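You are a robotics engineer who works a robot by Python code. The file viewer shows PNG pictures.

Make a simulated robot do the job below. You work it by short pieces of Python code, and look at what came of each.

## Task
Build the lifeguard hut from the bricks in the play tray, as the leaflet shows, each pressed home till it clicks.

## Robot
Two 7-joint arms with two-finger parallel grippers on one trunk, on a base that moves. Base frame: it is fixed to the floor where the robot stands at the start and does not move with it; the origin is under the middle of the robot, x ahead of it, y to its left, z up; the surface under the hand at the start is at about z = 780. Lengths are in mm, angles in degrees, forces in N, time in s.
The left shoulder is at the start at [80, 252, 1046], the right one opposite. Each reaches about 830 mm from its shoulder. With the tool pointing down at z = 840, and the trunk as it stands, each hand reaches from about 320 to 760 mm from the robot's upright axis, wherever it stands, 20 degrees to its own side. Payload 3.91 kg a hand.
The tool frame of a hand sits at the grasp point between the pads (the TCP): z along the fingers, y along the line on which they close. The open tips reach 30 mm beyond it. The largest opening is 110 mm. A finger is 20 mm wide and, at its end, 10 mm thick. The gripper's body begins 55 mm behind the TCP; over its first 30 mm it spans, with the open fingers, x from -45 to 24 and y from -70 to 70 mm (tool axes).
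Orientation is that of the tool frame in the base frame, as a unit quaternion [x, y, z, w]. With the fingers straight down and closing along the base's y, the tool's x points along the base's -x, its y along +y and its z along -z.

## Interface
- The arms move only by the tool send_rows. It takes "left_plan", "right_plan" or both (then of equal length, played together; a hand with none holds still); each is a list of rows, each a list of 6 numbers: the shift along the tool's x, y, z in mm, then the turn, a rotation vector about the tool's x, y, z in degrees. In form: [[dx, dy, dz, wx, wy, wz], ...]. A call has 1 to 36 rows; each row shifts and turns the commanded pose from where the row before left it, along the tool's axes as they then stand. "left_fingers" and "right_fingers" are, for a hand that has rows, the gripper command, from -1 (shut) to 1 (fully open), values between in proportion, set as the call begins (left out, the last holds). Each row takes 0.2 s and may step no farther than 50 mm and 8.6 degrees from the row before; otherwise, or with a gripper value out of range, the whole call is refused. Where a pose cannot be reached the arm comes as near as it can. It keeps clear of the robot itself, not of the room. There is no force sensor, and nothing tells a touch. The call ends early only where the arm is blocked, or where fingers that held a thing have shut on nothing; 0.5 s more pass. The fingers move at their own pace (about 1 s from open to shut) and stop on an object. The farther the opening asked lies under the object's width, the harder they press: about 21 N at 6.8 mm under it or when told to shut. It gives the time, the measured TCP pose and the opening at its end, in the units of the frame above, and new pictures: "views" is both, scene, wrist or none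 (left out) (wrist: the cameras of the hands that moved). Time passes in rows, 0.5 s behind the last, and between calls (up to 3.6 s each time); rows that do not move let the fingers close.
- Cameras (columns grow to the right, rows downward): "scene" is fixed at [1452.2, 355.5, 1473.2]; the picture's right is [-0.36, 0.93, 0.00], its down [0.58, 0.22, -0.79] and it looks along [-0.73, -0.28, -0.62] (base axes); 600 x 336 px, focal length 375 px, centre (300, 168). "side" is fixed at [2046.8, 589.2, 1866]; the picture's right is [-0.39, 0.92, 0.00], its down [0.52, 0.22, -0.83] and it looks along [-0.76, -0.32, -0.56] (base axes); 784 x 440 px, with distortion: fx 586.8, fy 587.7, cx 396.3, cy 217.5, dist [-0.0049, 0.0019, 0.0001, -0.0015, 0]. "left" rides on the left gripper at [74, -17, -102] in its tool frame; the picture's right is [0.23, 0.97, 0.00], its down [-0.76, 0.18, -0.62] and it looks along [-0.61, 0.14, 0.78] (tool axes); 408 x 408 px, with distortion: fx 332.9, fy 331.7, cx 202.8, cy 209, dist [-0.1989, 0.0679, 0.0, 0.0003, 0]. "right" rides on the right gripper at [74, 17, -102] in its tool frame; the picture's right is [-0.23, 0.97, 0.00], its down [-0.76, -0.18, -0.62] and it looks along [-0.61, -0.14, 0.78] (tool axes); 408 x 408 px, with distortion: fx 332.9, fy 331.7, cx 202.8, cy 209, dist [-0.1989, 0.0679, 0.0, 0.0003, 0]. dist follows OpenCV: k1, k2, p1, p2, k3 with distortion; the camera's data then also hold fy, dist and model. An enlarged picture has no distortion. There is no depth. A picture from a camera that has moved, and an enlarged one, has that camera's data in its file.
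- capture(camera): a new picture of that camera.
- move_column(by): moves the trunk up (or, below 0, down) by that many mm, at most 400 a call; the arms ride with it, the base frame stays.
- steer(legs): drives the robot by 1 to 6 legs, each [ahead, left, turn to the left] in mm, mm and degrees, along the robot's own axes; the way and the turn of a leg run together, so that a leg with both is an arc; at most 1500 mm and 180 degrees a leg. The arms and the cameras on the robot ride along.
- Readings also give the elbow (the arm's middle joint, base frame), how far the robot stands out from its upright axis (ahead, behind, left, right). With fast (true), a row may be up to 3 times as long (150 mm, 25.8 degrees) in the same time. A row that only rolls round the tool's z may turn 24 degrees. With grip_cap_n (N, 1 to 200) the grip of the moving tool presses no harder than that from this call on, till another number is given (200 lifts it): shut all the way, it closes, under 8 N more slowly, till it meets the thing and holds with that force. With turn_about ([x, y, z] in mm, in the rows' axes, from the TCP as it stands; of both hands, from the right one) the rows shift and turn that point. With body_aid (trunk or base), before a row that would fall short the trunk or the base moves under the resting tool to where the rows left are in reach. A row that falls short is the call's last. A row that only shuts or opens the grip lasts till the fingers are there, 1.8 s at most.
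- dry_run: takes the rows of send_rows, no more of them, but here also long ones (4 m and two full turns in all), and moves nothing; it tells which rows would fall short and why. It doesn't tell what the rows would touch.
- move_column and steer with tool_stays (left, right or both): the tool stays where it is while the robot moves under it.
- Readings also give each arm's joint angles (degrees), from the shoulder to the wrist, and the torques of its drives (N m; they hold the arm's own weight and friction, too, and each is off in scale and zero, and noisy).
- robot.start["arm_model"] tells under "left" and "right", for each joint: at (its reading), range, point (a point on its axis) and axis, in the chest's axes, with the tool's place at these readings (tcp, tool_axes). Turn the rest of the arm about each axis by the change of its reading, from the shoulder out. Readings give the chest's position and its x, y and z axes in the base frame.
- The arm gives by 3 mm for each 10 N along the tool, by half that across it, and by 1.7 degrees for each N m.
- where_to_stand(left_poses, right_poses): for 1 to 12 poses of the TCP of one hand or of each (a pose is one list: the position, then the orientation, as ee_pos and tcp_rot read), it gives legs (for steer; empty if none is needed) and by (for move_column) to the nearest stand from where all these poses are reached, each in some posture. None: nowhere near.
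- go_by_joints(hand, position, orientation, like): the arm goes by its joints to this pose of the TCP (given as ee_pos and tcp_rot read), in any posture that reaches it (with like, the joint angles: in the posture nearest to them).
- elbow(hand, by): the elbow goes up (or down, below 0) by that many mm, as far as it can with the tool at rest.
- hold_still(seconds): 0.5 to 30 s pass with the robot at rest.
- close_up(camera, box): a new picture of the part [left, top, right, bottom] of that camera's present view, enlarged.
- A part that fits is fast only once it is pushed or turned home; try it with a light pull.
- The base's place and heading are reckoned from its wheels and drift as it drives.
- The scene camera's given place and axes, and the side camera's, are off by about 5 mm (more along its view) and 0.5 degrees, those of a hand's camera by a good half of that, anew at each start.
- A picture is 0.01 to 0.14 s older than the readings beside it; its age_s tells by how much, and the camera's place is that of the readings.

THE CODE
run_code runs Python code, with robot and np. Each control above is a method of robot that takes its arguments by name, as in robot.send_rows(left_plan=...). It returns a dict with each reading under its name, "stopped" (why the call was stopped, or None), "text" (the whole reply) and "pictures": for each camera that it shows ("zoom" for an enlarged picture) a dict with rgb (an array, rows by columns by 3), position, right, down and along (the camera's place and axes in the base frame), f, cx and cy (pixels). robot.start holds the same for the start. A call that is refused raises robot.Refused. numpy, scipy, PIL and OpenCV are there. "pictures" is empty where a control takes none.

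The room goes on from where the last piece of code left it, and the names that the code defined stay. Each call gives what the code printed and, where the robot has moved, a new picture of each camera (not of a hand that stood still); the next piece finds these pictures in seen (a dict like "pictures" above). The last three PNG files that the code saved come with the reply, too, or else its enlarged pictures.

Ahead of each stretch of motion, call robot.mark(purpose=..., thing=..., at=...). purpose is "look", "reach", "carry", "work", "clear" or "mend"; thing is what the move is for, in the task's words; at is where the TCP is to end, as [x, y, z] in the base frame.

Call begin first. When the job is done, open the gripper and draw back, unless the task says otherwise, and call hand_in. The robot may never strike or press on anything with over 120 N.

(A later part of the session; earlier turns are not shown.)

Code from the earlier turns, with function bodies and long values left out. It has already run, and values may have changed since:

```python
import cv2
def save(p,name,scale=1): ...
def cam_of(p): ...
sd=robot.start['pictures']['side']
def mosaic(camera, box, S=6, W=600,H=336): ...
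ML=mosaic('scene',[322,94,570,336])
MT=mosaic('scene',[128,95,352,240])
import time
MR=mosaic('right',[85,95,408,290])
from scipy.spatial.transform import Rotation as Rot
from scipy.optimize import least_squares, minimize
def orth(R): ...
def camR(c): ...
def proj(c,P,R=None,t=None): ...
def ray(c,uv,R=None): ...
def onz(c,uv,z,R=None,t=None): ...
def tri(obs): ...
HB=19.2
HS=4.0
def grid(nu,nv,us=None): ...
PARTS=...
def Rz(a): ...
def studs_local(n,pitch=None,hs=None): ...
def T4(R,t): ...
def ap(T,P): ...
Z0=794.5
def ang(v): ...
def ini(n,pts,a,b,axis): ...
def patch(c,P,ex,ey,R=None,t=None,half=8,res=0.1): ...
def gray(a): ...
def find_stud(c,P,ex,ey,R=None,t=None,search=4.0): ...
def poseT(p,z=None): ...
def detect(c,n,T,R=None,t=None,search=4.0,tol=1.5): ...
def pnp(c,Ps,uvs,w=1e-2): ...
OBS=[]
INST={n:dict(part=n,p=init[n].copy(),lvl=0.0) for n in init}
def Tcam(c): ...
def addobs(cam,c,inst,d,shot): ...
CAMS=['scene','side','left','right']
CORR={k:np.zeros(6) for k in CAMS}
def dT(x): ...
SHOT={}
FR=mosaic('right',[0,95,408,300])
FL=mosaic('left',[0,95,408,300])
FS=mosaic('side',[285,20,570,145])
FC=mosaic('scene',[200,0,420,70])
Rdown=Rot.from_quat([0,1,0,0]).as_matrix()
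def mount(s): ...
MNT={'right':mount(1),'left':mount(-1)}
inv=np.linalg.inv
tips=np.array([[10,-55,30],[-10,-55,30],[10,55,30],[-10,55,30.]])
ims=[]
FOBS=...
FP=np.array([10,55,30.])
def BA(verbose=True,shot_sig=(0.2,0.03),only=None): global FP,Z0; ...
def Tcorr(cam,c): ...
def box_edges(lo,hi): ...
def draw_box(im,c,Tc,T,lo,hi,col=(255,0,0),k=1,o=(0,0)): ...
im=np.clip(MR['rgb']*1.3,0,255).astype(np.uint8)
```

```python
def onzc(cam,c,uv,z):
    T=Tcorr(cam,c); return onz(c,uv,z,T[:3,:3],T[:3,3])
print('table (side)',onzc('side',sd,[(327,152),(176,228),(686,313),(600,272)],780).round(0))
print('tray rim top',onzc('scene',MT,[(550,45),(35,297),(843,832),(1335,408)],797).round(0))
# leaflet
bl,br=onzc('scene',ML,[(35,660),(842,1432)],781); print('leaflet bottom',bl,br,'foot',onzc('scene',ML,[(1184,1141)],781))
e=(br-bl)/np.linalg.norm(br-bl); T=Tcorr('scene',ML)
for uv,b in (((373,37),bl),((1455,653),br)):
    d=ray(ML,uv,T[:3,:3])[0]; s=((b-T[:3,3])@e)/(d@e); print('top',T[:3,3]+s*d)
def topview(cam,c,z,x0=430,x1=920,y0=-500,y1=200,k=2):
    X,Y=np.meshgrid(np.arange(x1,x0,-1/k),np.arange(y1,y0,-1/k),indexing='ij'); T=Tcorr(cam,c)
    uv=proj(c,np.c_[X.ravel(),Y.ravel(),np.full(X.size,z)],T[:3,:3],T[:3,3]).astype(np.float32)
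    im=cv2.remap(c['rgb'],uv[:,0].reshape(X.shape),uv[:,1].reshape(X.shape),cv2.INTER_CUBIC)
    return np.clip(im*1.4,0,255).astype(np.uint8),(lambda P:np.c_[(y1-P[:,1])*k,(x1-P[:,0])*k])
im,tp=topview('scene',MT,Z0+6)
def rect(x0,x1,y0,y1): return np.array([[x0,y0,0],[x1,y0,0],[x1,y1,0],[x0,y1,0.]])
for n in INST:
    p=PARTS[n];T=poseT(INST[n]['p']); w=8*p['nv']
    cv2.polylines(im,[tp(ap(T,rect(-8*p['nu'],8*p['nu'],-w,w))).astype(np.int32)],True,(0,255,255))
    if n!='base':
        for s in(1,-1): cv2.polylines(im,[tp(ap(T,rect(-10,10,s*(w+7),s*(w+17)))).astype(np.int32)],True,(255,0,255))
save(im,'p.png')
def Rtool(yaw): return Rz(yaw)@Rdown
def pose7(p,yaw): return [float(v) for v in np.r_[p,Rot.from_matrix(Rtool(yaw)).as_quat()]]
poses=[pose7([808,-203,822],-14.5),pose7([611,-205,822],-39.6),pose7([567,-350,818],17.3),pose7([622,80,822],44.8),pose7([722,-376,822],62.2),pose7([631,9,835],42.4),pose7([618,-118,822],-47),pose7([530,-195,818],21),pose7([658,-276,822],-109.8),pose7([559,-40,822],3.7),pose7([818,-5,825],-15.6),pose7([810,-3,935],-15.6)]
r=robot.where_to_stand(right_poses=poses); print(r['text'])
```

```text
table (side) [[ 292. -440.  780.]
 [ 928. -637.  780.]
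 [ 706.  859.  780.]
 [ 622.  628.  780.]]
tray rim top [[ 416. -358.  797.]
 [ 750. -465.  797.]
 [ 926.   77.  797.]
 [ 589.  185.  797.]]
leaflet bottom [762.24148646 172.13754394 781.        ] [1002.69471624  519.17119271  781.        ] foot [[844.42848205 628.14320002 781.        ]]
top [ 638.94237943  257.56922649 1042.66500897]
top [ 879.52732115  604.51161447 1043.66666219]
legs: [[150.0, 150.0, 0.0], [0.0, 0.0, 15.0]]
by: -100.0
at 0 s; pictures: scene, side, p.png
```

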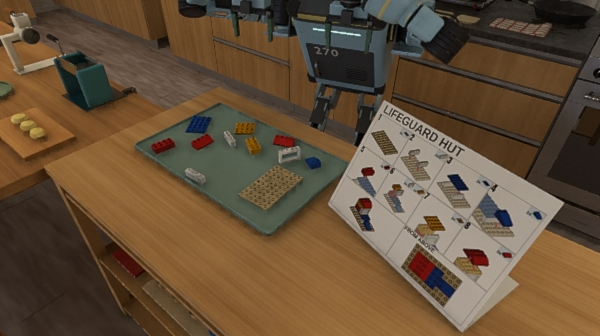

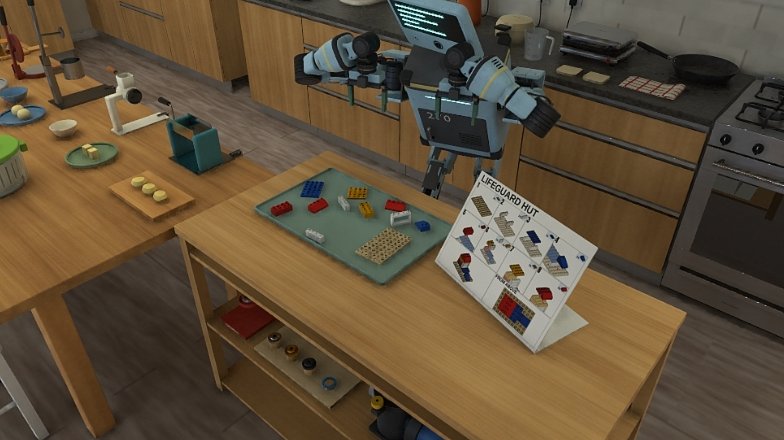

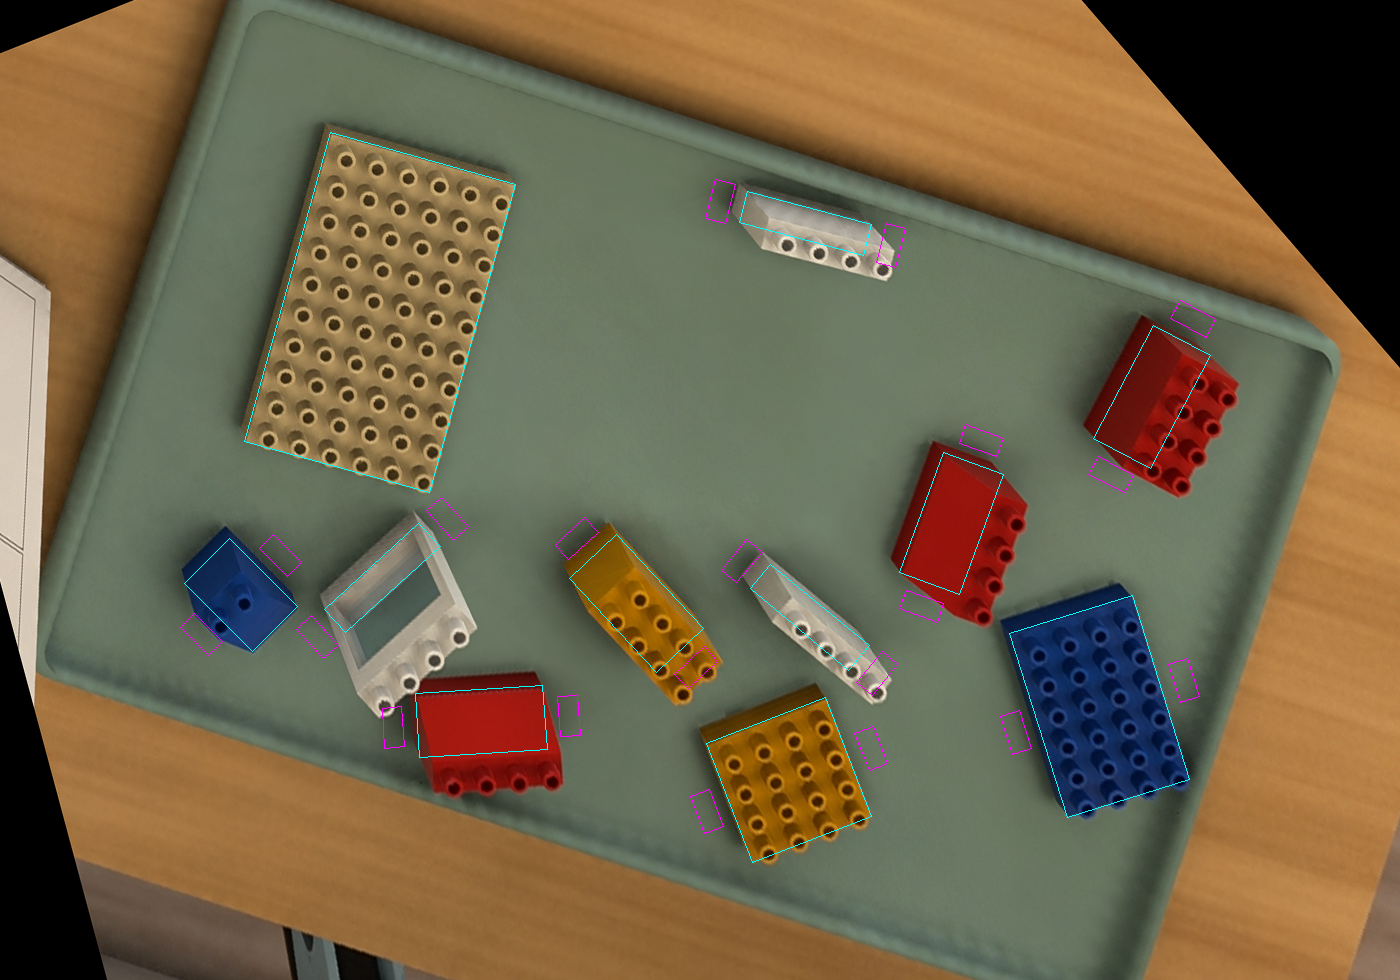

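```python
AM=robot.start['arm_model']
def fk(h,q):
    m=AM[h]; T=np.eye(4); pts=[]
    for i in range(7):
        a=np.array(m['axis'][i]); a/=np.linalg.norm(a); p=np.array(m['point'][i]); pts.append(ap(T,p)[0])
        R=Rot.from_rotvec(a*np.radians(q[i]-m['at'][i])).as_matrix(); T=T@T4(R,p-R@p)
    return T@T4(orth(np.array(m['tool_axes']).T),m['tcp']),np.array(pts)
CH0=T4(orth(np.array(robot.start['chest axes']).T),[63,0,1057])
print(CH0@fk('right',AM['right']['at'])[0])
def ik(h,Tw,CH,q0=None):
    m=AM[h]; lo,hi=np.array(m['range']).T; Tg=inv(CH)@Tw
    q0=np.clip(m['at'] if q0 is None else q0,lo+1,hi-1)
    def f(q):
        T,_=fk(h,q); return np.r_[T[:3,3]-Tg[:3,3],300*Rot.from_matrix(T[:3,:3]@Tg[:3,:3].T).as_rotvec(),0.01*(q-q0)]
    s=least_squares(f,q0,bounds=(lo,hi)); return s.x,np.linalg.norm(s.fun[:6]),ap(CH,fk(h,s.x)[1])
def Tp7(p): return T4(Rot.from_quat(p[3:]).as_matrix(),p[:3])
for st in [(120,130,15),(110,150,22)]:
    CH=T4(Rz(st[2]),[st[0],st[1],0])@CH0; print(st,'n',st[0]*.953-st[1]*.304)
    for p in poses:
        q,e,pts=ik('right',Tp7(p),CH); print(np.round(p[:3]),q.round(0),round(e,1),pts[3].round(0))
for P in ([900,-200,822],[950,0,822],[900,-400,822],[1000,-100,822],[1050,-100,822],[870,-100,822],[1000,100,822],[1100,0,822]):
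  for hand in('right','left'):
    r=robot.where_to_stand(**{hand+'_poses':[pose7(P,-15)]}); lg=r.get('legs')
    print(P,hand,r['text'].replace('\n',' '), None if not lg else round(lg[0][0]*.953-lg[0][1]*.304))
```

```text
[[-9.99999996e-01 -9.18306838e-05 -2.83139761e-09  3.70339017e+02]
 [-9.18306837e-05  9.99999993e-01  7.73905149e-05 -2.22900000e+02]
 [-4.27542632e-09  7.73905149e-05 -9.99999997e-01  1.06744502e+03]
 [ 0.00000000e+00  0.00000000e+00  0.00000000e+00  1.00000000e+00]]
(120, 130, 15) n 74.84
[ 808. -203.  822.] [ 115.   60.  -83.   70.  -94.   88. -140.] 0.0 [ 518. -307. 1022.]
[ 611. -205.  822.] [113.  90. -86. 121. -93.  85. -94.] 0.0 [ 379. -406. 1042.]
[ 567. -350.  818.] [  98.  109.  -78.  116.  -90.   75. -172.] 15.9 [ 281. -424. 1085.]
[622.  80. 822.] [ 114.   43.  -84.  114.  -97.   92. -140.] 0.0 [ 567. -224. 1005.]
[ 722. -376.  822.] [ 158.   77. -147.  108. -112.   69. -172.] 191.7 [ 430. -380. 1076.]
[631.   9. 835.] [ 113.   55.  -82.  118.  -95.   93. -145.] 0.0 [ 534. -284. 1014.]
[ 618. -118.  822.] [111.  77. -82. 123. -95.  88. -72.] 0.0 [ 444. -372. 1027.]
[ 530. -195.  818.] [ 114.  100.  -90.  137.  -96.   83. -148.] 0.0 [ 324. -421. 1050.]
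[ 658. -276.  822.] [113.  90. -86. 105. -92.  84. -40.] 0.0 [ 380. -406. 1043.]
[559. -40. 822.] [ 110.   68.  -82.  135.  -97.   90. -102.] 0.0 [ 485. -340. 1014.]
[818.  -5. 825.] [ 117.   39.  -85.   68.  -95.   89. -120.] 0.0 [ 578. -199. 1020.]
[810.  -3. 935.] [ 127.   39.  -82.   69.  -91.  101. -119.] 0.0 [ 578. -199. 1069.]
(110, 150, 22) n 59.23
[ 808. -203.  822.] [ 113.   72.  -83.   73.  -92.   87. -143.] 0.0 [ 513. -291. 1028.]
[ 611. -205.  822.] [ 117.  103.  -91.  121.  -93.   83. -100.] 0.0 [ 358. -378. 1051.]
[ 567. -350.  818.] [  95.  119.  -83.  117.  -90.   69. -172.] 38.8 [ 284. -381. 1114.]
[622.  80. 822.] [ 112.   57.  -83.  120.  -96.   91. -140.] 0.0 [ 564. -223. 1010.]
[ 722. -376.  822.] [ -14.  139.  -45.   73. -164.  -49. -108.] 0.0 [ 541. -201. 1191.]
[631.   9. 835.] [ 112.   70.  -81.  123.  -94.   91. -147.] 0.0 [ 523. -280. 1023.]
[ 618. -118.  822.] [113.  91. -87. 125. -94.  84. -77.] 0.0 [ 423. -355. 1044.]
[ 530. -195.  818.] [ 118.  115.  -95.  137.  -96.   82. -156.] 0.0 [ 293. -387. 1053.]
[ 658. -276.  822.] [116. 102. -90. 104. -90.  83. -46.] 0.0 [ 368. -375. 1050.]
[559. -40. 822.] [ 111.   83.  -85.  139.  -96.   86. -106.] 0.0 [ 462. -332. 1034.]
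[818.  -5. 825.] [ 116.   53.  -83.   76.  -95.   90. -120.] 0.0 [ 578. -199. 1020.]
[810.  -3. 935.] [ 126.   53.  -80.   77.  -91.  102. -118.] 0.0 [ 579. -198. 1061.]
[900, -200, 822] right legs: [[150.0, 150.0, 0.0], [0.0, 0.0, 30.0]] by: -100.0 97
[900, -200, 822] left legs: [[75.0, -75.0, 0.0], [0.0, 0.0, -60.0]] by: -100.0 94
[950, 0, 822] right legs: [[150.0, 150.0, 0.0], [0.0, 0.0, 60.0]] by: 0.0 97
[950, 0, 822] left legs: [[150.0, 150.0, 0.0], [0.0, 0.0, -60.0]] by: -100.0 97
[900, -400, 822] right legs: None by: None None
[900, -400, 822] left legs: [[225.0, -750.0, 0.0], [0.0, 0.0, -30.0]] by: 0.0 442
[1000, -100, 822] right legs: None by: None None
[1000, -100, 822] left legs: None by: None None
[1050, -100, 822] right legs: None by: None None
[1050, -100, 822] left legs: None by: None None
[870, -100, 822] right legs: [[150.0, 150.0, 0.0], [0.0, 0.0, 30.0]] by: -100.0 97
[870, -100, 822] left legs: [[75.0, -75.0, 0.0], [0.0, 0.0, -60.0]] by: -100.0 94
[1000, 100, 822] right legs: [[225.0, 375.0, 0.0], [0.0, 0.0, 30.0]] by: -100.0 100
[1000, 100, 822] left legs: [[150.0, 150.0, 0.0], [0.0, 0.0, -60.0]] by: -100.0 97
[1100, 0, 822] right legs: None by: None None
[1100, 0, 822] left legs: None by: None None
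at 0 s; pictures: scene, side
```

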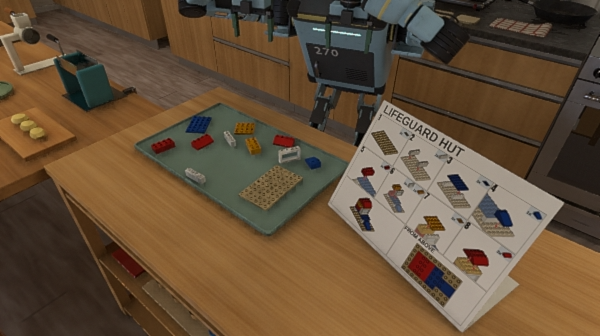

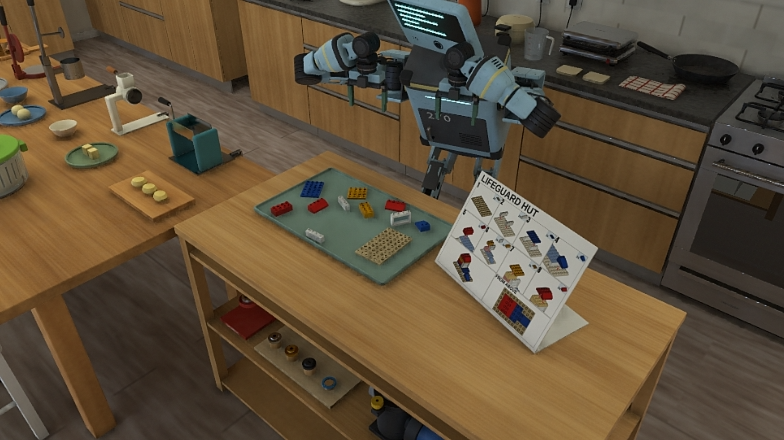

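```python
robot.mark(purpose='reach',thing='first white brick (stand where all the bricks and the base plate are in reach)',at=[536,11,1068])
r=robot.steer(legs=[[133,112,15]]); print(r['text']); LAST=r
```

```text
clock: 2.0
left_ee_pos: [435.3, 307.4, 1069.8]
left_tcp_rot: [-0.134, 0.991, 0.0, 0.0]
left_finger_gap: 110.0
left_joint angles: [133.5, 23.0, -59.4, 116.9, -63.7, 115.2, -77.4]
left_joint torques: [14.33, 0.82, 6.41, -2.32, 0.06, 0.11, 0.06]
left_elbow: [398.4, 577.1, 1117.1]
right_ee_pos: [530.7, 12.5, 1067.1]
right_tcp_rot: [-0.134, 0.991, -0.001, -0.001]
right_finger_gap: 110.1
right_joint angles: [136.5, 49.6, -62.8, 122.6, -60.3, 115.2, -98.1]
right_joint torques: [11.03, -1.75, 6.14, -2.58, 0.2, -0.06, -0.22]
right_elbow: [540.4, -261.4, 1113.5]
trunk travel left (down, up): [-307.0, 207.0]
robot x, y, heading: [116.6, 130.2, 15.5]
stands out: [458.0, 314.0, 430.0, 562.0]
chest position: [175.4, 145.3, 1056.2]
chest axes: [[0.8066, 0.2213, -0.5481], [-0.2648, 0.9643, -0.0003], [0.5284, 0.1454, 0.8364]]
at 2 s; pictures: scene, right, left, side
```

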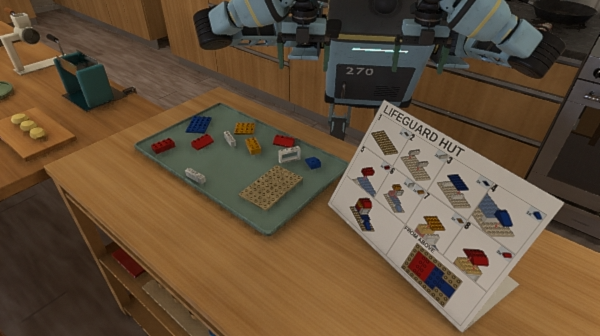

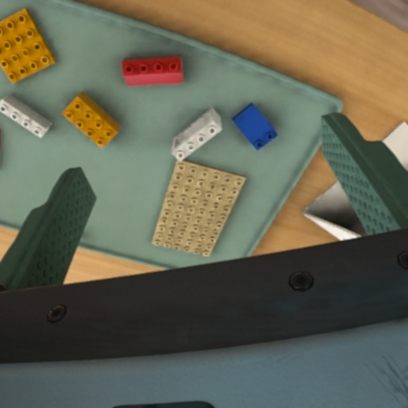

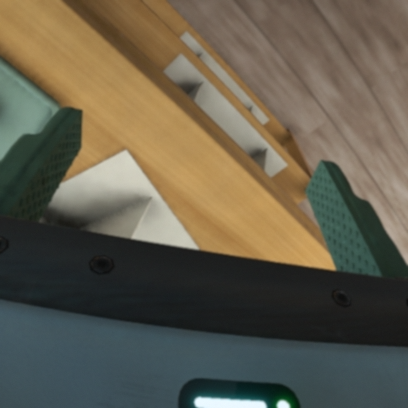

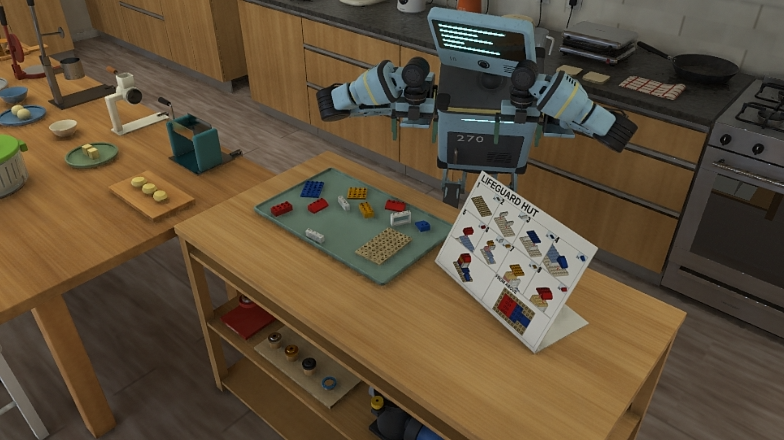

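```python
def mosaic2(camera, box, S=6):
    # box in undistorted pixel coordinates; tiles are enlarged S times
    base=robot.start['pictures'][camera]
    f0,cx0,cy0=base['f'],base['cx'],base['cy']; x0,y0,x1,y1=box
    out=np.zeros((int((y1-y0)*S),int((x1-x0)*S),3),np.float32); wt=np.zeros(out.shape[:2],np.float32)
    h,w=base['rgb'].shape[:2]; bw,bh=w/S,h/S
    nx=max(1,int(np.ceil((x1-x0-bw)/(bw*0.8)))+1); ny=max(1,int(np.ceil((y1-y0-bh)/(bh*0.8)))+1)
    xs=np.linspace(x0,max(x0,x1-bw),nx); ys=np.linspace(y0,max(y0,y1-bh),ny)
    F=f0*S; CX=(cx0-x0)*S; CY=(cy0-y0)*S
    for xx in xs:
        for yy in ys:
            z=robot.close_up(camera=camera,box=[float(xx),float(yy),float(xx+bw),float(yy+bh)])['pictures']['zoom']
            k=F/z['f']; M=np.array([[k,0,CX-k*z['cx']+.5*k-.5],[0,k,CY-k*z['cy']+.5*k-.5]])
            im=cv2.warpAffine(z['rgb'].astype(np.float32),M,(out.shape[1],out.shape[0]),flags=cv2.INTER_CUBIC)
            a=np.clip(np.minimum(np.arange(h),np.arange(h)[::-1])-2,0,70); b=np.clip(np.minimum(np.arange(w),np.arange(w)[::-1])-2,0,70)
            m=cv2.warpAffine(np.outer(a,b).astype(np.float32),M,(out.shape[1],out.shape[0]),flags=cv2.INTER_LINEAR)
            out+=im*m[...,None]; wt+=m
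    out/=np.maximum(wt,1e-6)[...,None]
    return dict(rgb=np.clip(out,0,255).astype(np.uint8),position=np.array(z['position']),right=np.array(z['right']),down=np.array(z['down']),along=np.array(z['along']),f=F,cx=CX,cy=CY)
def tool_from_cam(c,h='right'): return Tcam(c)@inv(MNT[h])
def tool_read(r,h='right'): return T4(Rot.from_quat(r[h+'_tcp_rot']).as_matrix(),r[h+'_ee_pos'])
def desc(T,tool=True):
    R=T[:3,:3]@(Rdown.T if tool else np.eye(3)); y=ang(R[:,0]); tl=Rot.from_matrix(R@Rz(y).T).as_rotvec(degrees=True)
    return '%s yaw %.2f tilt %s'%(T[:3,3].round(2),y,tl[:2].round(2))
t=time.time(); M1=mosaic2('right',[0,0,290,270],S=6); print(time.time()-t)
print(desc(tool_from_cam(M1))); print(desc(tool_read(LAST)))
Tc=Tcorr('right',M1); D1={}
for n in INST:
    D1[n]=detect(M1,n,poseT(INST[n]['p']),Tc[:3,:3],Tc[:3,3],search=6)
    if D1[n]: print(n,len(D1[n]),(Rz(INST[n]['p'][2])[:2,:2]@np.mean([d['off'] for d in D1[n].values()],0)).round(2))
Ps=np.concatenate([ap(poseT(INST[n]['p']),studs_local(n)[list(D1[n])]) for n in INST if D1[n]]); uvs=np.concatenate([[d['uv'] for d in D1[n].values()] for n in INST if D1[n]])
R_,t_=pnp(M1,Ps,uvs); print(np.sqrt(np.mean((proj(M1,Ps,R_,t_)-uvs)**2)))
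print(desc(T4(R_,t_)@inv(dT(CORR['right']))@inv(MNT['right'])))
save(np.clip(M1['rgb']*1.2,0,255),'p.png',0.7)
```

```text
14.268870830535889
[ 532.91   13.53 1067.94] yaw 15.45 tilt [ 0.04 -0.03]
[ 530.7   12.5 1067.1] yaw 15.40 tilt [-0.13  0.1 ]
base 60 [1.05 3.34]
yplate 5 [2.12 2.38]
wA 2 [2.05 2.85]
yel 8 [1.67 2.68]
rsB 4 [1.48 2.27]
win 4 [1.18 2.61]
bslope 2 [0.81 2.65]
0.1806843482176847
[ 531.68   11.88 1068.16] yaw 15.15 tilt [-0.05 -0.03]
at 2 s; pictures: p.png
```

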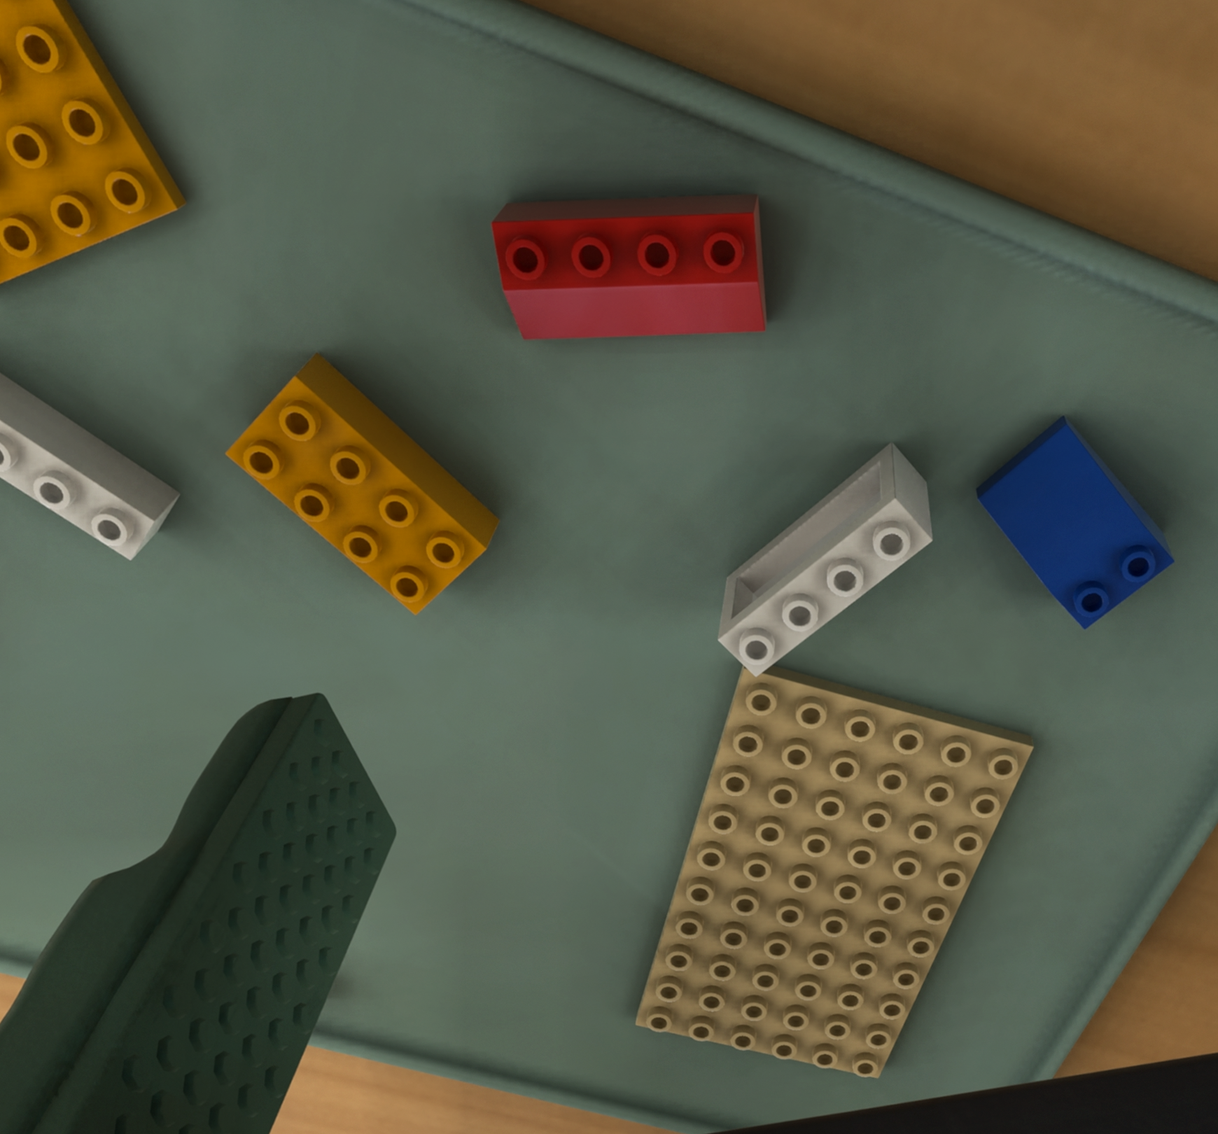

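```python
for n in INST: addobs('right',M1,n,D1[n],'r1')
ODO=np.zeros(3); INTR={k:np.zeros(3) for k in CAMS}   # f scale (per mille), cx, cy (mrad)
def odoT(o): return T4(np.eye(3),[650+o[0],-100+o[1],0])@T4(Rz(o[2]),[0,0,0])@T4(np.eye(3),[-650,100,0])
def withK(c,k):
    d=dict(c); d['f']=c['f']*(1+k[0]/1000); d['cx']=c['cx']+c['f']*k[1]/1000; d['cy']=c['cy']+c['f']*k[2]/1000; return d
def BA(verbose=True,shot_sig=(0.2,0.03),only=None):
    global Z0,FP,ODO
    obs=[o for o in OBS if only is None or only(o)]
    names=[n for n in INST if any(o['inst']==n for o in obs)]; shots=list(dict.fromkeys(o['shot'] for o in obs if o['cam'] in('left','right')))
    K=43
    x0=np.r_[np.concatenate([CORR[k] for k in CAMS]),Z0,FP,ODO,np.concatenate([INTR[k] for k in CAMS]),np.concatenate([INST[n]['p'] for n in names]),np.concatenate([SHOT.get(s,np.zeros(6)) for s in shots])]
    def unpack(x):
        C={k:x[6*i:6*i+6] for i,k in enumerate(CAMS)}; I={n:x[K+3*i:K+3+3*i] for i,n in enumerate(names)}
        o=K+3*len(names); S={s:x[o+6*i:o+6*i+6] for i,s in enumerate(shots)}
        return C,x[24],x[25:28],x[28:31],{k:x[31+3*i:34+3*i] for i,k in enumerate(CAMS)},I,S
    for o in obs: o['L']=studs_local(INST[o['inst']]['part'])[o['ks']]
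    def f(x,split=False):
        C,z0,fp,od,KK,I,S=unpack(x); r=[]
        CT={k:dT(v) for k,v in C.items()}; ST={k:dT(v) for k,v in S.items()}; OT=odoT(od)
        IT={n:poseT(I[n],z0+INST[n]['lvl']) for n in names}
        for o in obs:
            T=o['Tc']@CT[o['cam']]
            if o['shot'] in ST:
                T=T@ST[o['shot']]
                if o['shot'] not in('r0','l0'): T=OT@T
            r.append((proj(withK(o['c'],KK[o['cam']]),ap(IT[o['inst']],o['L']),T[:3,:3],T[:3,3])-o['uv']).ravel()/o.get('sig',0.3))
        if split: return r
        for h,(c,uv) in FOBS.items():
            T=MNT[h]@CT[h]; r.append((proj(withK(c,KK[h]),np.sign(tips)*fp,T[:3,:3],T[:3,3])-uv).ravel()/2.0)
        for k in CAMS:
            s=np.array([4,4,8,.4,.4,.4])*(1 if k in('scene','side') else 0.55); r.append(C[k]/s); r.append(KK[k]/[5,3,3])
        for s in S.values(): r.append(s/np.repeat(shot_sig,3))
        r.append((fp-[10,55,30])/[0.3,0.2,0.3]); r.append(od/[5,5,1])
        r.append(1e-3*(x[K:K+3*len(names)]-x0[K:K+3*len(names)]))
        return np.concatenate(r)
    s=least_squares(f,x0,loss='soft_l1',f_scale=2.0,x_scale='jac')
    C,Z0,FP,ODO,KK,I,S=unpack(s.x)
    sd=np.sqrt(np.diag(np.linalg.pinv(s.jac.T@s.jac)))
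    for k in CAMS: CORR[k]=C[k].copy(); INTR[k]=KK[k].copy()
    for n in names: INST[n]['p']=I[n].copy()
    SHOT.update(S)
    if verbose:
        for i,k in enumerate(CAMS): print(k,C[k].round(2),'+-',sd[6*i:6*i+6].round(2),'K',KK[k].round(1),sd[31+3*i:34+3*i].round(1))
        print('Z0',round(Z0,2),sd[24].round(2),'finger',FP.round(2),'odo',ODO.round(2))
        for i,n in enumerate(names): print(n,I[n].round(2),sd[K+3*i:K+3+3*i].round(2))
        rs=f(s.x,True); 
        print({sh:round(float(np.sqrt(np.mean(np.concatenate([r*o.get('sig',0.3) for r,o in zip(rs,obs) if o['shot']==sh])**2))),2) for sh in dict.fromkeys(o['shot'] for o in obs)})
        for k in S: print('  shot',k,S[k].round(2))
BA()
def Tcorr(cam,c): return (odoT(ODO) if cam in('left','right') else np.eye(4))@Tcam(c)@dT(CORR[cam])
def tool_now():
    c=robot.capture(camera='right')['pictures']['right']; return odoT(ODO)@tool_from_cam(c)
def toolT(p,yaw): return T4(Rtool(yaw),p)
def rows_from(Ts):
    out=[]
    for A,B in zip(Ts[:-1],Ts[1:]):
        D=inv(A)@B; out.append([round(float(v),4) for v in np.r_[D[:3,3],Rot.from_matrix(D[:3,:3]).as_rotvec(degrees=True)]])
    return out
def yaw_of(T): return ang((T[:3,:3]@Rdown.T)[:,0])
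def path(A,B,via=(),dyaw=None,rad=45,vmax=42,acc=11,turn=(0.0,1.0),vend=0):
    # rounded polyline A -> via -> B; the turn is spread over the given part of the way
    pts=[A[:3,3]]+[np.array(v,float) for v in via]+[B[:3,3]]; C=[pts[0]]
    for i in range(1,len(pts)-1):
        a,b,c=pts[i-1:i+2]; la,lc=np.linalg.norm(a-b),np.linalg.norm(c-b)
        p=b+(a-b)/la*min(rad,la*(0.7 if i==1 else 0.5)); q=b+(c-b)/lc*min(rad,lc*(0.7 if i==len(pts)-2 else 0.5))
        for s in np.linspace(0,1,20): C.append((1-s)**2*p+2*s*(1-s)*b+s*s*q)
    C.append(pts[-1]); C=np.array(C); s=np.r_[0,np.cumsum(np.linalg.norm(np.diff(C,axis=0),axis=1)+1e-9)]; Ln=s[-1]
    d=(yaw_of(B)-yaw_of(A)+180)%360-180
    if dyaw is not None: d+=360*round((dyaw-d)/360)
    rest=Rot.from_matrix(B[:3,:3]@(Rz(d)@A[:3,:3]).T).as_rotvec()
    ss=np.linspace(0,Ln,1500); u=np.clip((ss/Ln-turn[0])/(turn[1]-turn[0]),0,1)
    w=np.clip(np.minimum(u,1-u)/0.15,0,1); fr=np.r_[0,np.cumsum(w[1:]+w[:-1])]; fr/=fr[-1]
    v=np.minimum(vmax,8.2/np.maximum(np.abs(np.gradient(fr*d,ss)),1e-6)); ds=ss[1]; v[0]=0.5; v[-1]=max(0.5,vend)
    for i in range(1,len(v)): v[i]=min(v[i],np.sqrt(v[i-1]**2+2*acc*ds))
    for i in range(len(v)-2,-1,-1): v[i]=min(v[i],np.sqrt(v[i+1]**2+2*acc*0.7*ds))
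    tt=np.r_[0,np.cumsum(2*ds/(v[1:]+v[:-1]))]; n=int(np.ceil(tt[-1])); Ts=[]
    for t in np.linspace(0,tt[-1],n+1):
        sk=np.interp(t,tt,ss); fk_=np.interp(sk,ss,fr)
        Ts.append(T4(Rot.from_rotvec(rest*fk_).as_matrix()@Rz(d*fk_)@A[:3,:3],[np.interp(sk,s,C[:,j]) for j in range(3)]))
    return Ts
def gapcmd(g): return float(np.clip(g/55-1,-1,1))
def send(Ts,gap=None,**kw):
    global CMD,LAST,NOW
    a=dict(right_plan=rows_from(Ts),**kw)
    if gap is not None: a['right_fingers']=gapcmd(gap)
    r=robot.send_rows(**a); LAST=r; CMD=Ts[-1]; NOW=tool_now()
    print('t',r['clock'],'stopped',r['stopped'],'gap',r['right_finger_gap'],'q',r['right_joint angles'],'tau',r['right_joint torques'])
    print(' cmd ',desc(CMD)); print(' cam ',desc(NOW)); print(' read',desc(odoT(ODO)@tool_read(r)))
    if r['stopped']: print(r['text'])
    return r
CMD=tool_now(); print(desc(CMD))
p=INST['wA']['p']; G=toolT([p[0],p[1],Z0+8.5+30],p[2]); Hh=G.copy(); Hh[2,3]+=35
Ts=path(CMD,Hh,via=[Hh[:3,3]+[0,0,50]]); print(len(Ts)); print(robot.dry_run(right_plan=rows_from(Ts))['text'])
```

```text
scene [-1.41  6.13 -1.38 -0.28  0.33 -0.45] +- [1.32 0.94 2.62 0.15 0.09 0.04] K [-0.7 -0.2 -0.6] [2.5 1.4 2.5]
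side [-0.57  1.92 -2.7  -0.36 -0.01 -0.21] +- [1.94 1.05 4.76 0.15 0.12 0.04] K [-0.7 -1.  -0.8] [2.6 1.9 2.7]
left [-0.35  2.73 -0.18 -0.14  0.13  0.22] +- [0.28 0.3  0.76 0.13 0.13 0.05] K [ 1.4 -0.3 -0.3] [2.5 2.2 2.2]
right [1.17 0.26 1.21 0.08 0.09 0.03] +- [0.15 0.23 0.72 0.09 0.05 0.05] K [3.  0.8 0.7] [2.2 0.7 1.6]
Z0 786.39 0.77 finger [ 9.62 55.04 30.  ] odo [-1.92 -2.32 -0.29]
base [763.84   9.77 -15.53] [0.57 0.48 0.06]
bplate [ 567.22 -350.08   17.37] [0.57 0.36 0.06]
yplate [ 530.42 -194.77   21.05] [0.53 0.33 0.07]
wA [ 611.79 -204.97  -39.58] [0.54 0.37 0.11]
wB [ 808.64 -202.87  -14.47] [0.56 0.53 0.2 ]
yel [ 618.62 -118.45  -47.13] [0.53 0.38 0.07]
red [ 722.08 -376.27   62.2 ] [0.6  0.47 0.19]
rsA [ 658.63 -275.91   70.19] [0.56 0.41 0.13]
rsB [559.5  -40.68   3.85] [0.53 0.35 0.09]
win [631.34   8.76  42.38] [0.56 0.39 0.1 ]
bslope [ 622.86   79.46 -135.18] [0.59 0.39 0.26]
{'sc': 0.07, 'sd': 0.07, 'r0': 0.09, 'l0': 0.09, 'r1': 0.1}
  shot r0 [-0.04 -0.02  0.04 -0.    0.02  0.02]
  shot l0 [ 0.04 -0.01  0.02 -0.    0.01  0.  ]
  shot r1 [-0.    0.04 -0.06  0.   -0.03 -0.02]
[ 531.57   11.8  1067.94] yaw 15.16 tilt [ 0.04 -0.03]
14
every row is in reach
at 2 s; pictures: scene, side
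```

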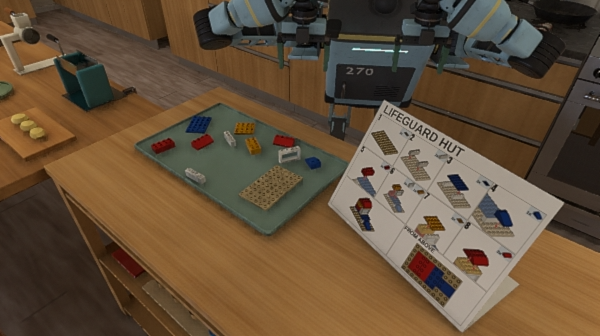

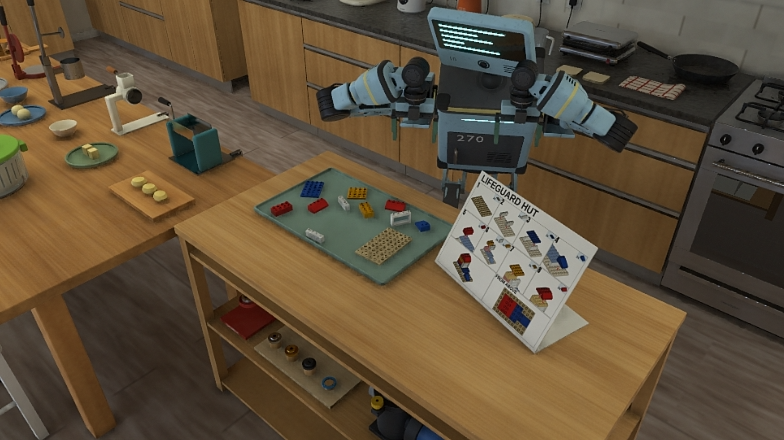

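```python
def at(T): return [round(float(v),1) for v in (inv(odoT(ODO))@T)[:3,3]]
robot.mark(purpose='reach',thing='first white 1x4 brick',at=at(G))
r=send(Ts,gap=80)
M2=mosaic2('right',[0,0,408,285],S=4)
def det(cam,c,n,T,search=4,**k):
    Tc=Tcorr(cam,c); return detect(withK(c,INTR[cam]),n,T,Tc[:3,:3],Tc[:3,3],search=search,**k)
for n in INST:
    d=det('right',M2,n,poseT(INST[n]['p']))
    if d: print(n,len(d),(Rz(INST[n]['p'][2])[:2,:2]@np.mean([x['off'] for x in d.values()],0)).round(2)); addobs('right',M2,n,d,'r2')
save(np.clip(M2['rgb']*1.2,0,255),'p.png',0.7)
BA()
```

```text
t 4.9 stopped None gap 80.0 q [121.4, 89.5, -87.4, 120.2, -89.6, 90.8, -94.6] tau [6.85, -0.08, 8.21, 0.37, 0.24, -0.08, -0.23]
 cmd  [ 611.79 -204.97  859.89] yaw -39.58 tilt [0. 0.]
 cam  [ 611.67 -207.79  860.33] yaw -39.59 tilt [-0.18  0.07]
 read [ 609.55 -206.53  859.7 ] yaw -39.70 tilt [-0.07  0.15]
bplate 5 [-1.96 -3.17]
yplate 6 [-1.91 -2.98]
rsA 2 [-1.91 -3.01]
scene [-2.06  2.93 -1.88 -0.28  0.41 -0.38] +- [1.33 1.06 2.62 0.15 0.09 0.04] K [-1.1  0.  -0.5] [2.5 1.3 2.5]
side [-2.1  -1.31 -2.71 -0.35  0.07 -0.16] +- [1.92 1.12 4.74 0.15 0.12 0.03] K [-1.  -0.8 -0.9] [2.6 1.9 2.7]
left [-0.62  3.03 -3.45 -0.22  0.2   0.27] +- [0.3  0.33 1.19 0.14 0.14 0.05] K [ 1.8 -0.5 -0.4] [2.2 2.2 2.3]
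right [ 1.26  0.73 -1.93  0.14  0.04  0.12] +- [0.14 0.26 1.09 0.06 0.05 0.04] K [ 1.8  0.7 -0.2] [1.1 0.7 1. ]
Z0 789.42 0.94 finger [ 9.83 56.23 30.05] odo [-1.21 -1.15 -0.26]
base [762.36   9.71 -15.62] [0.63 0.49 0.06]
bplate [ 565.13 -349.89   17.29] [0.56 0.36 0.06]
yplate [ 528.59 -194.5    20.97] [0.56 0.33 0.06]
wA [ 609.95 -204.82  -39.68] [0.57 0.38 0.11]
wB [ 806.79 -203.02  -14.56] [0.57 0.53 0.2 ]
yel [ 616.93 -118.29  -47.22] [0.58 0.39 0.07]
red [ 719.94 -376.31   62.11] [0.58 0.47 0.19]
rsA [ 656.66 -275.83   70.11] [0.56 0.42 0.11]
rsB [557.95 -40.4    3.75] [0.6  0.36 0.09]
win [629.88   8.93  42.29] [0.63 0.4  0.1 ]
bslope [ 621.51   79.64 -135.25] [0.66 0.4  0.26]
{'sc': 0.07, 'sd': 0.07, 'r0': 0.1, 'l0': 0.13, 'r1': 0.09, 'r2': 0.1}
  shot r0 [-0.08 -0.02  0.06  0.    0.02  0.01]
  shot l0 [ 0.09 -0.01  0.03 -0.    0.01  0.01]
  shot r1 [-0.55 -0.13 -0.1   0.01 -0.08 -0.02]
  shot r2 [ 0.51 -0.08 -0.2   0.01  0.02  0.03]
at 5 s; pictures: scene, right, side, p.png
```

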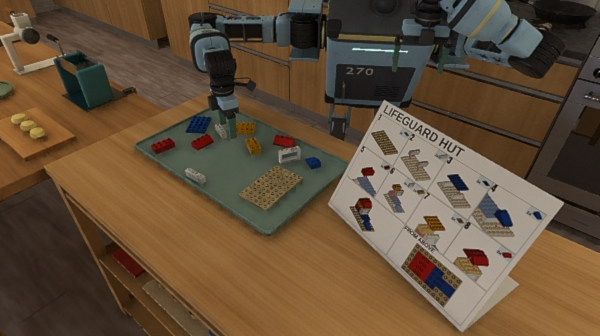

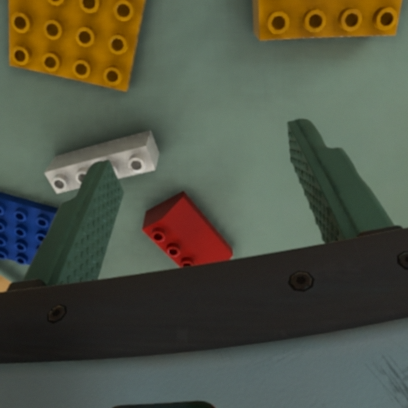

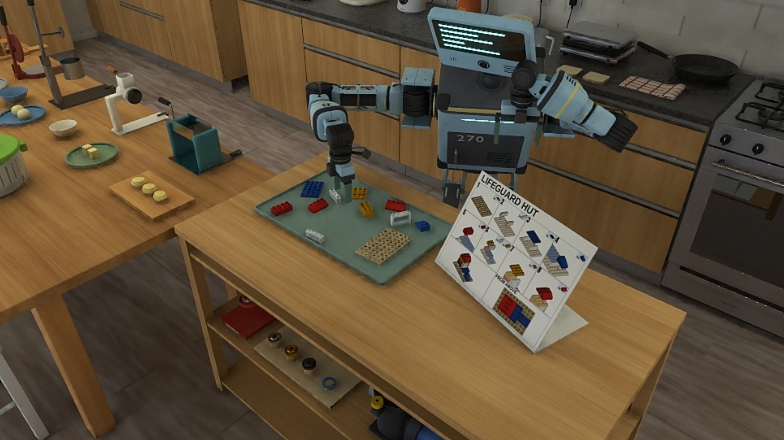

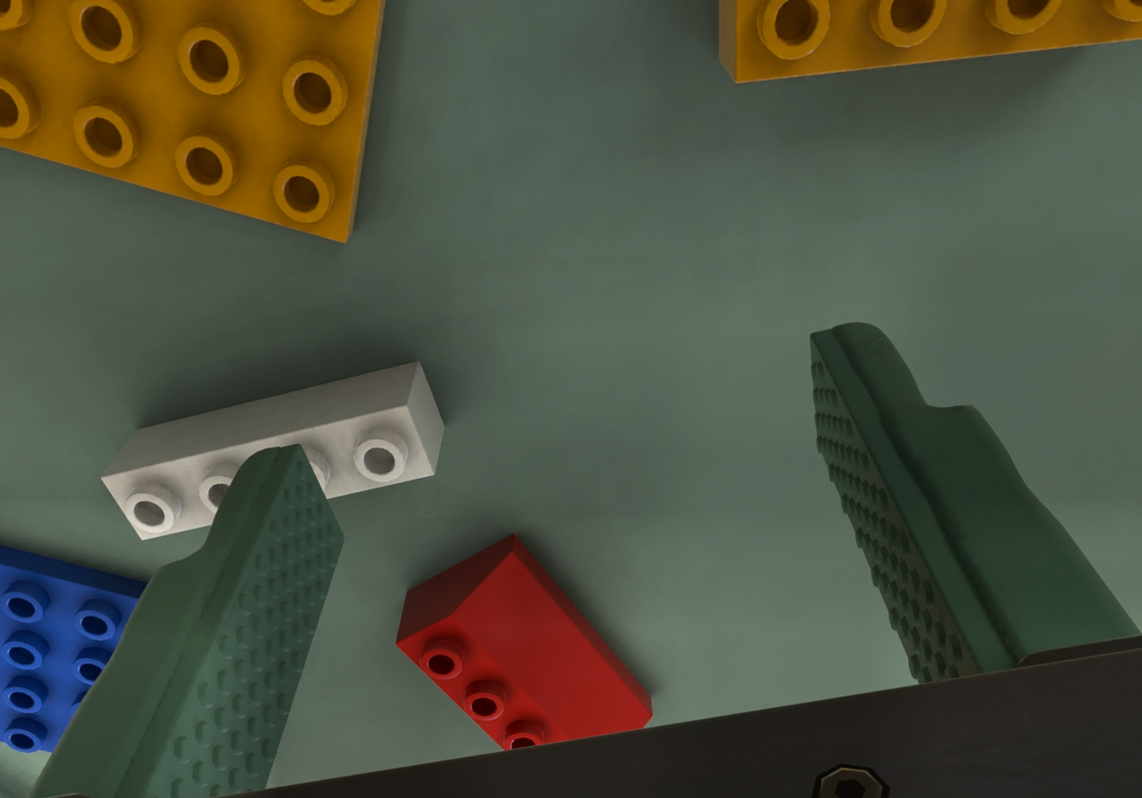

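```python
OBS[:]=[o for o in OBS if o['shot']!='r2']; SHOT.pop('r2',None); BA(verbose=False)
MT2=mosaic2('scene',[128,70,352,240]); save(np.clip(MT2['rgb']*1.4,0,255),'p.png')
for n in INST:
    d=det('scene',MT2,n,poseT(INST[n]['p']))
    if d: print(n,len(d),(Rz(INST[n]['p'][2])[:2,:2]@np.mean([x['off'] for x in d.values()],0)).round(2))
print(Z0,CORR['right'])
D2={n:det('right',M2,n,poseT(INST[n]['p']),search=6) for n in INST if n!='wA'}
print({n:len(d) for n,d in D2.items()})
Ps=np.concatenate([ap(poseT(INST[n]['p']),studs_local(n)[list(D2[n])]) for n in D2 if D2[n]]); uvs=np.concatenate([[d['uv'] for d in D2[n].values()] for n in D2 if D2[n]])
cK=withK(M2,INTR['right']); R_,t_=pnp(cK,Ps,uvs); print(np.sqrt(np.mean((proj(cK,Ps,R_,t_)-uvs)**2)))
print(desc(T4(R_,t_)@inv(dT(CORR['right']))@inv(MNT['right']))); print(desc(odoT(ODO)@tool_from_cam(M2))); print(desc(tool_now()))
print([T[:3,3].round(0).tolist() for T in Ts]); print(LAST['text'])
```

```text
base 60 [-0.  0.]
bplate 24 [-0.05 -0.02]
yplate 14 [-0.    0.01]
wB 4 [-0.05 -0.  ]
yel 8 [0.08 0.05]
red 8 [-0.04  0.02]
rsA 4 [-0.07 -0.02]
rsB 4 [-0.07 -0.  ]
win 4 [-0.02 -0.02]
bslope 2 [-0.07 -0.06]
786.3896877879886 [1.17078894 0.26089704 1.21384242 0.07624143 0.08958947 0.02819568]
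{'base': 0, 'bplate': 5, 'yplate': 6, 'wB': 0, 'yel': 0, 'red': 0, 'rsA': 2, 'rsB': 0, 'win': 0, 'bslope': 0}
0.10392996633484718
[ 613.55 -204.86  860.4 ] yaw -39.57 tilt [-0.1   0.04]
[ 611.67 -207.79  860.33] yaw -39.59 tilt [-0.18  0.07]
[ 611.67 -207.79  860.33] yaw -39.59 tilt [-0.18  0.07]
[[532.0, 12.0, 1068.0], [533.0, 8.0, 1065.0], [537.0, -4.0, 1056.0], [545.0, -24.0, 1042.0], [555.0, -51.0, 1022.0], [566.0, -81.0, 1000.0], [577.0, -111.0, 978.0], [588.0, -141.0, 956.0], [599.0, -170.0, 935.0], [607.0, -192.0, 914.0], [611.0, -203.0, 892.0], [612.0, -205.0, 875.0], [612.0, -205.0, 864.0], [612.0, -205.0, 860.0]]
clock: 4.9
left_ee_pos: [435.3, 307.4, 1070.0]
left_tcp_rot: [-0.134, 0.991, 0.0, 0.0]
left_finger_gap: 110.0
left_joint angles: [133.6, 23.0, -59.4, 116.9, -63.7, 115.2, -77.4]
left_joint torques: [14.31, 0.42, 6.34, -2.23, 0.02, 0.1, 0.07]
left_elbow: [394.2, 576.4, 1118.9]
right_ee_pos: [612.0, -204.4, 859.7]
right_tcp_rot: [0.337, 0.941, -0.001, -0.001]
right_finger_gap: 80.0
right_joint angles: [121.4, 89.5, -87.4, 120.2, -89.6, 90.8, -94.6]
right_joint torques: [6.85, -0.08, 8.21, 0.37, 0.24, -0.08, -0.23]
right_elbow: [382.0, -403.1, 1045.7]
right joints allow a turn about the tool's z of: [260.0, -70.0]
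trunk travel left (down, up): [-307.0, 207.0]
robot x, y, heading: [116.8, 130.5, 15.5]
stands out: [457.0, 314.0, 430.0, 650.0]
chest position: [175.5, 145.2, 1056.2]
chest axes: [[0.8067, 0.2216, -0.5479], [-0.2649, 0.9643, 0.0], [0.5283, 0.1451, 0.8366]]
at 5 s; pictures: p.png
```

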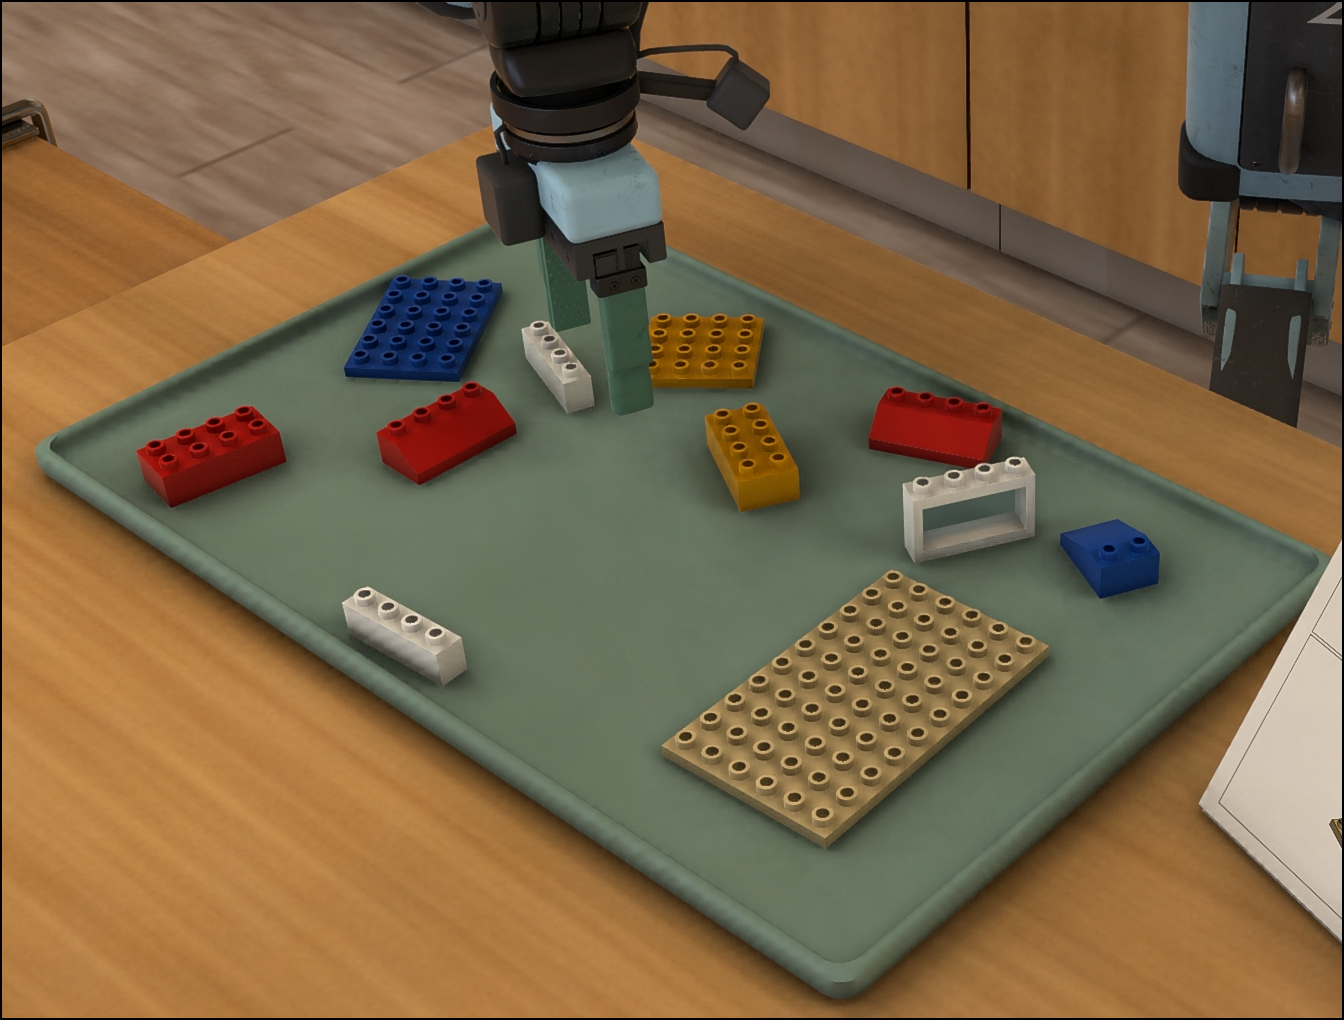

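```python
P=onzc('scene',MT2,[(539,325),(571,367)],Z0+HB+HS)
INST['wA2']=dict(part='wA',p=np.r_[P.mean(0)[:2],ang(P[1]-P[0])-90],lvl=0.0)
CUR={n:n for n in PARTS}; CUR['wA']='wA2'
def instT(n): i=INST[CUR[n]]; return poseT(i['p'],Z0+i['lvl'])
for n in PARTS:
    if n=='wA': addobs('scene',MT2,CUR[n],det('scene',MT2,n,instT(n)),'sc2')
    Tv=T4(R_,t_)
    addobs('right',M2,CUR[n],detect(cK,n,instT(n),R_,t_),'r2')
BA(shot_sig=(1.2,0.08))
def vis_tool_shot(c,shot): return Tcorr('right',c)@dT(SHOT[shot])@inv(dT(CORR['right']))@inv(MNT['right'])
print(desc(vis_tool_shot(M1,'r1'))); print(desc(vis_tool_shot(M2,'r2')))
```

```text
scene [-1.39  5.5  -1.86 -0.22  0.37 -0.43] +- [1.58 1.08 2.74 0.15 0.09 0.04] K [-0.5  0.6 -1.7] [2.5 1.4 2.6]
side [-0.59  1.34 -2.43 -0.36  0.   -0.21] +- [2.24 1.15 4.78 0.15 0.12 0.04] K [-0.8 -0.8 -0.9] [2.6 1.9 2.7]
left [-0.06  2.74 -0.13 -0.14  0.05  0.2 ] +- [0.45 0.46 0.86 0.17 0.15 0.07] K [-0.2  0.1 -0.6] [3.7 2.4 2.3]
right [1.13 0.27 1.17 0.1  0.08 0.04] +- [0.2  0.25 0.72 0.1  0.07 0.06] K [2.2 0.4 0.2] [2.2 0.7 1.6]
Z0 786.85 0.91 finger [ 9.63 55.1  30.  ] odo [-1.26 -0.89 -0.27]
base [763.47   9.64 -15.54] [1.01 0.96 0.07]
bplate [ 566.77 -350.22   17.38] [1.06 0.92 0.07]
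yplate [ 530.01 -194.89   21.06] [1.01 0.92 0.07]
wA [ 611.37 -205.1   -39.6 ] [1.01 0.92 0.12]
wB [ 808.2  -203.02  -14.48] [1.02 0.99 0.2 ]
yel [ 618.23 -118.56  -47.14] [1.   0.93 0.08]
red [ 721.6  -376.43   62.2 ] [1.07 0.96 0.2 ]
rsA [ 658.19 -276.02   70.18] [1.03 0.94 0.12]
rsB [559.14 -40.76   3.84] [1.   0.92 0.1 ]
win [630.99   8.66  42.36] [1.   0.93 0.11]
bslope [ 622.51   79.35 -135.19] [1.02 0.93 0.26]
wA2 [ 580.54 -256.9   -38.45] [1.02 0.92 0.12]
{'sc': 0.08, 'sd': 0.07, 'r0': 0.09, 'l0': 0.07, 'r1': 0.09, 'sc2': 1.64, 'r2': 0.15}
  shot r0 [-0.45  0.05 -0.22  0.01  0.04  0.01]
  shot l0 [ 0.51 -0.19  0.15 -0.01  0.02  0.  ]
  shot r1 [-1.3  -0.51 -0.63  0.   -0.07 -0.02]
  shot r2 [ 1.38 -0.25 -0.49  0.01  0.02  0.02]
[ 531.45   11.73 1068.12] yaw 15.15 tilt [-0.02 -0.03]
[ 613.19 -205.08  860.54] yaw -39.57 tilt [-0.15  0.06]
at 5 s; pictures: none, as the robot has not moved
```

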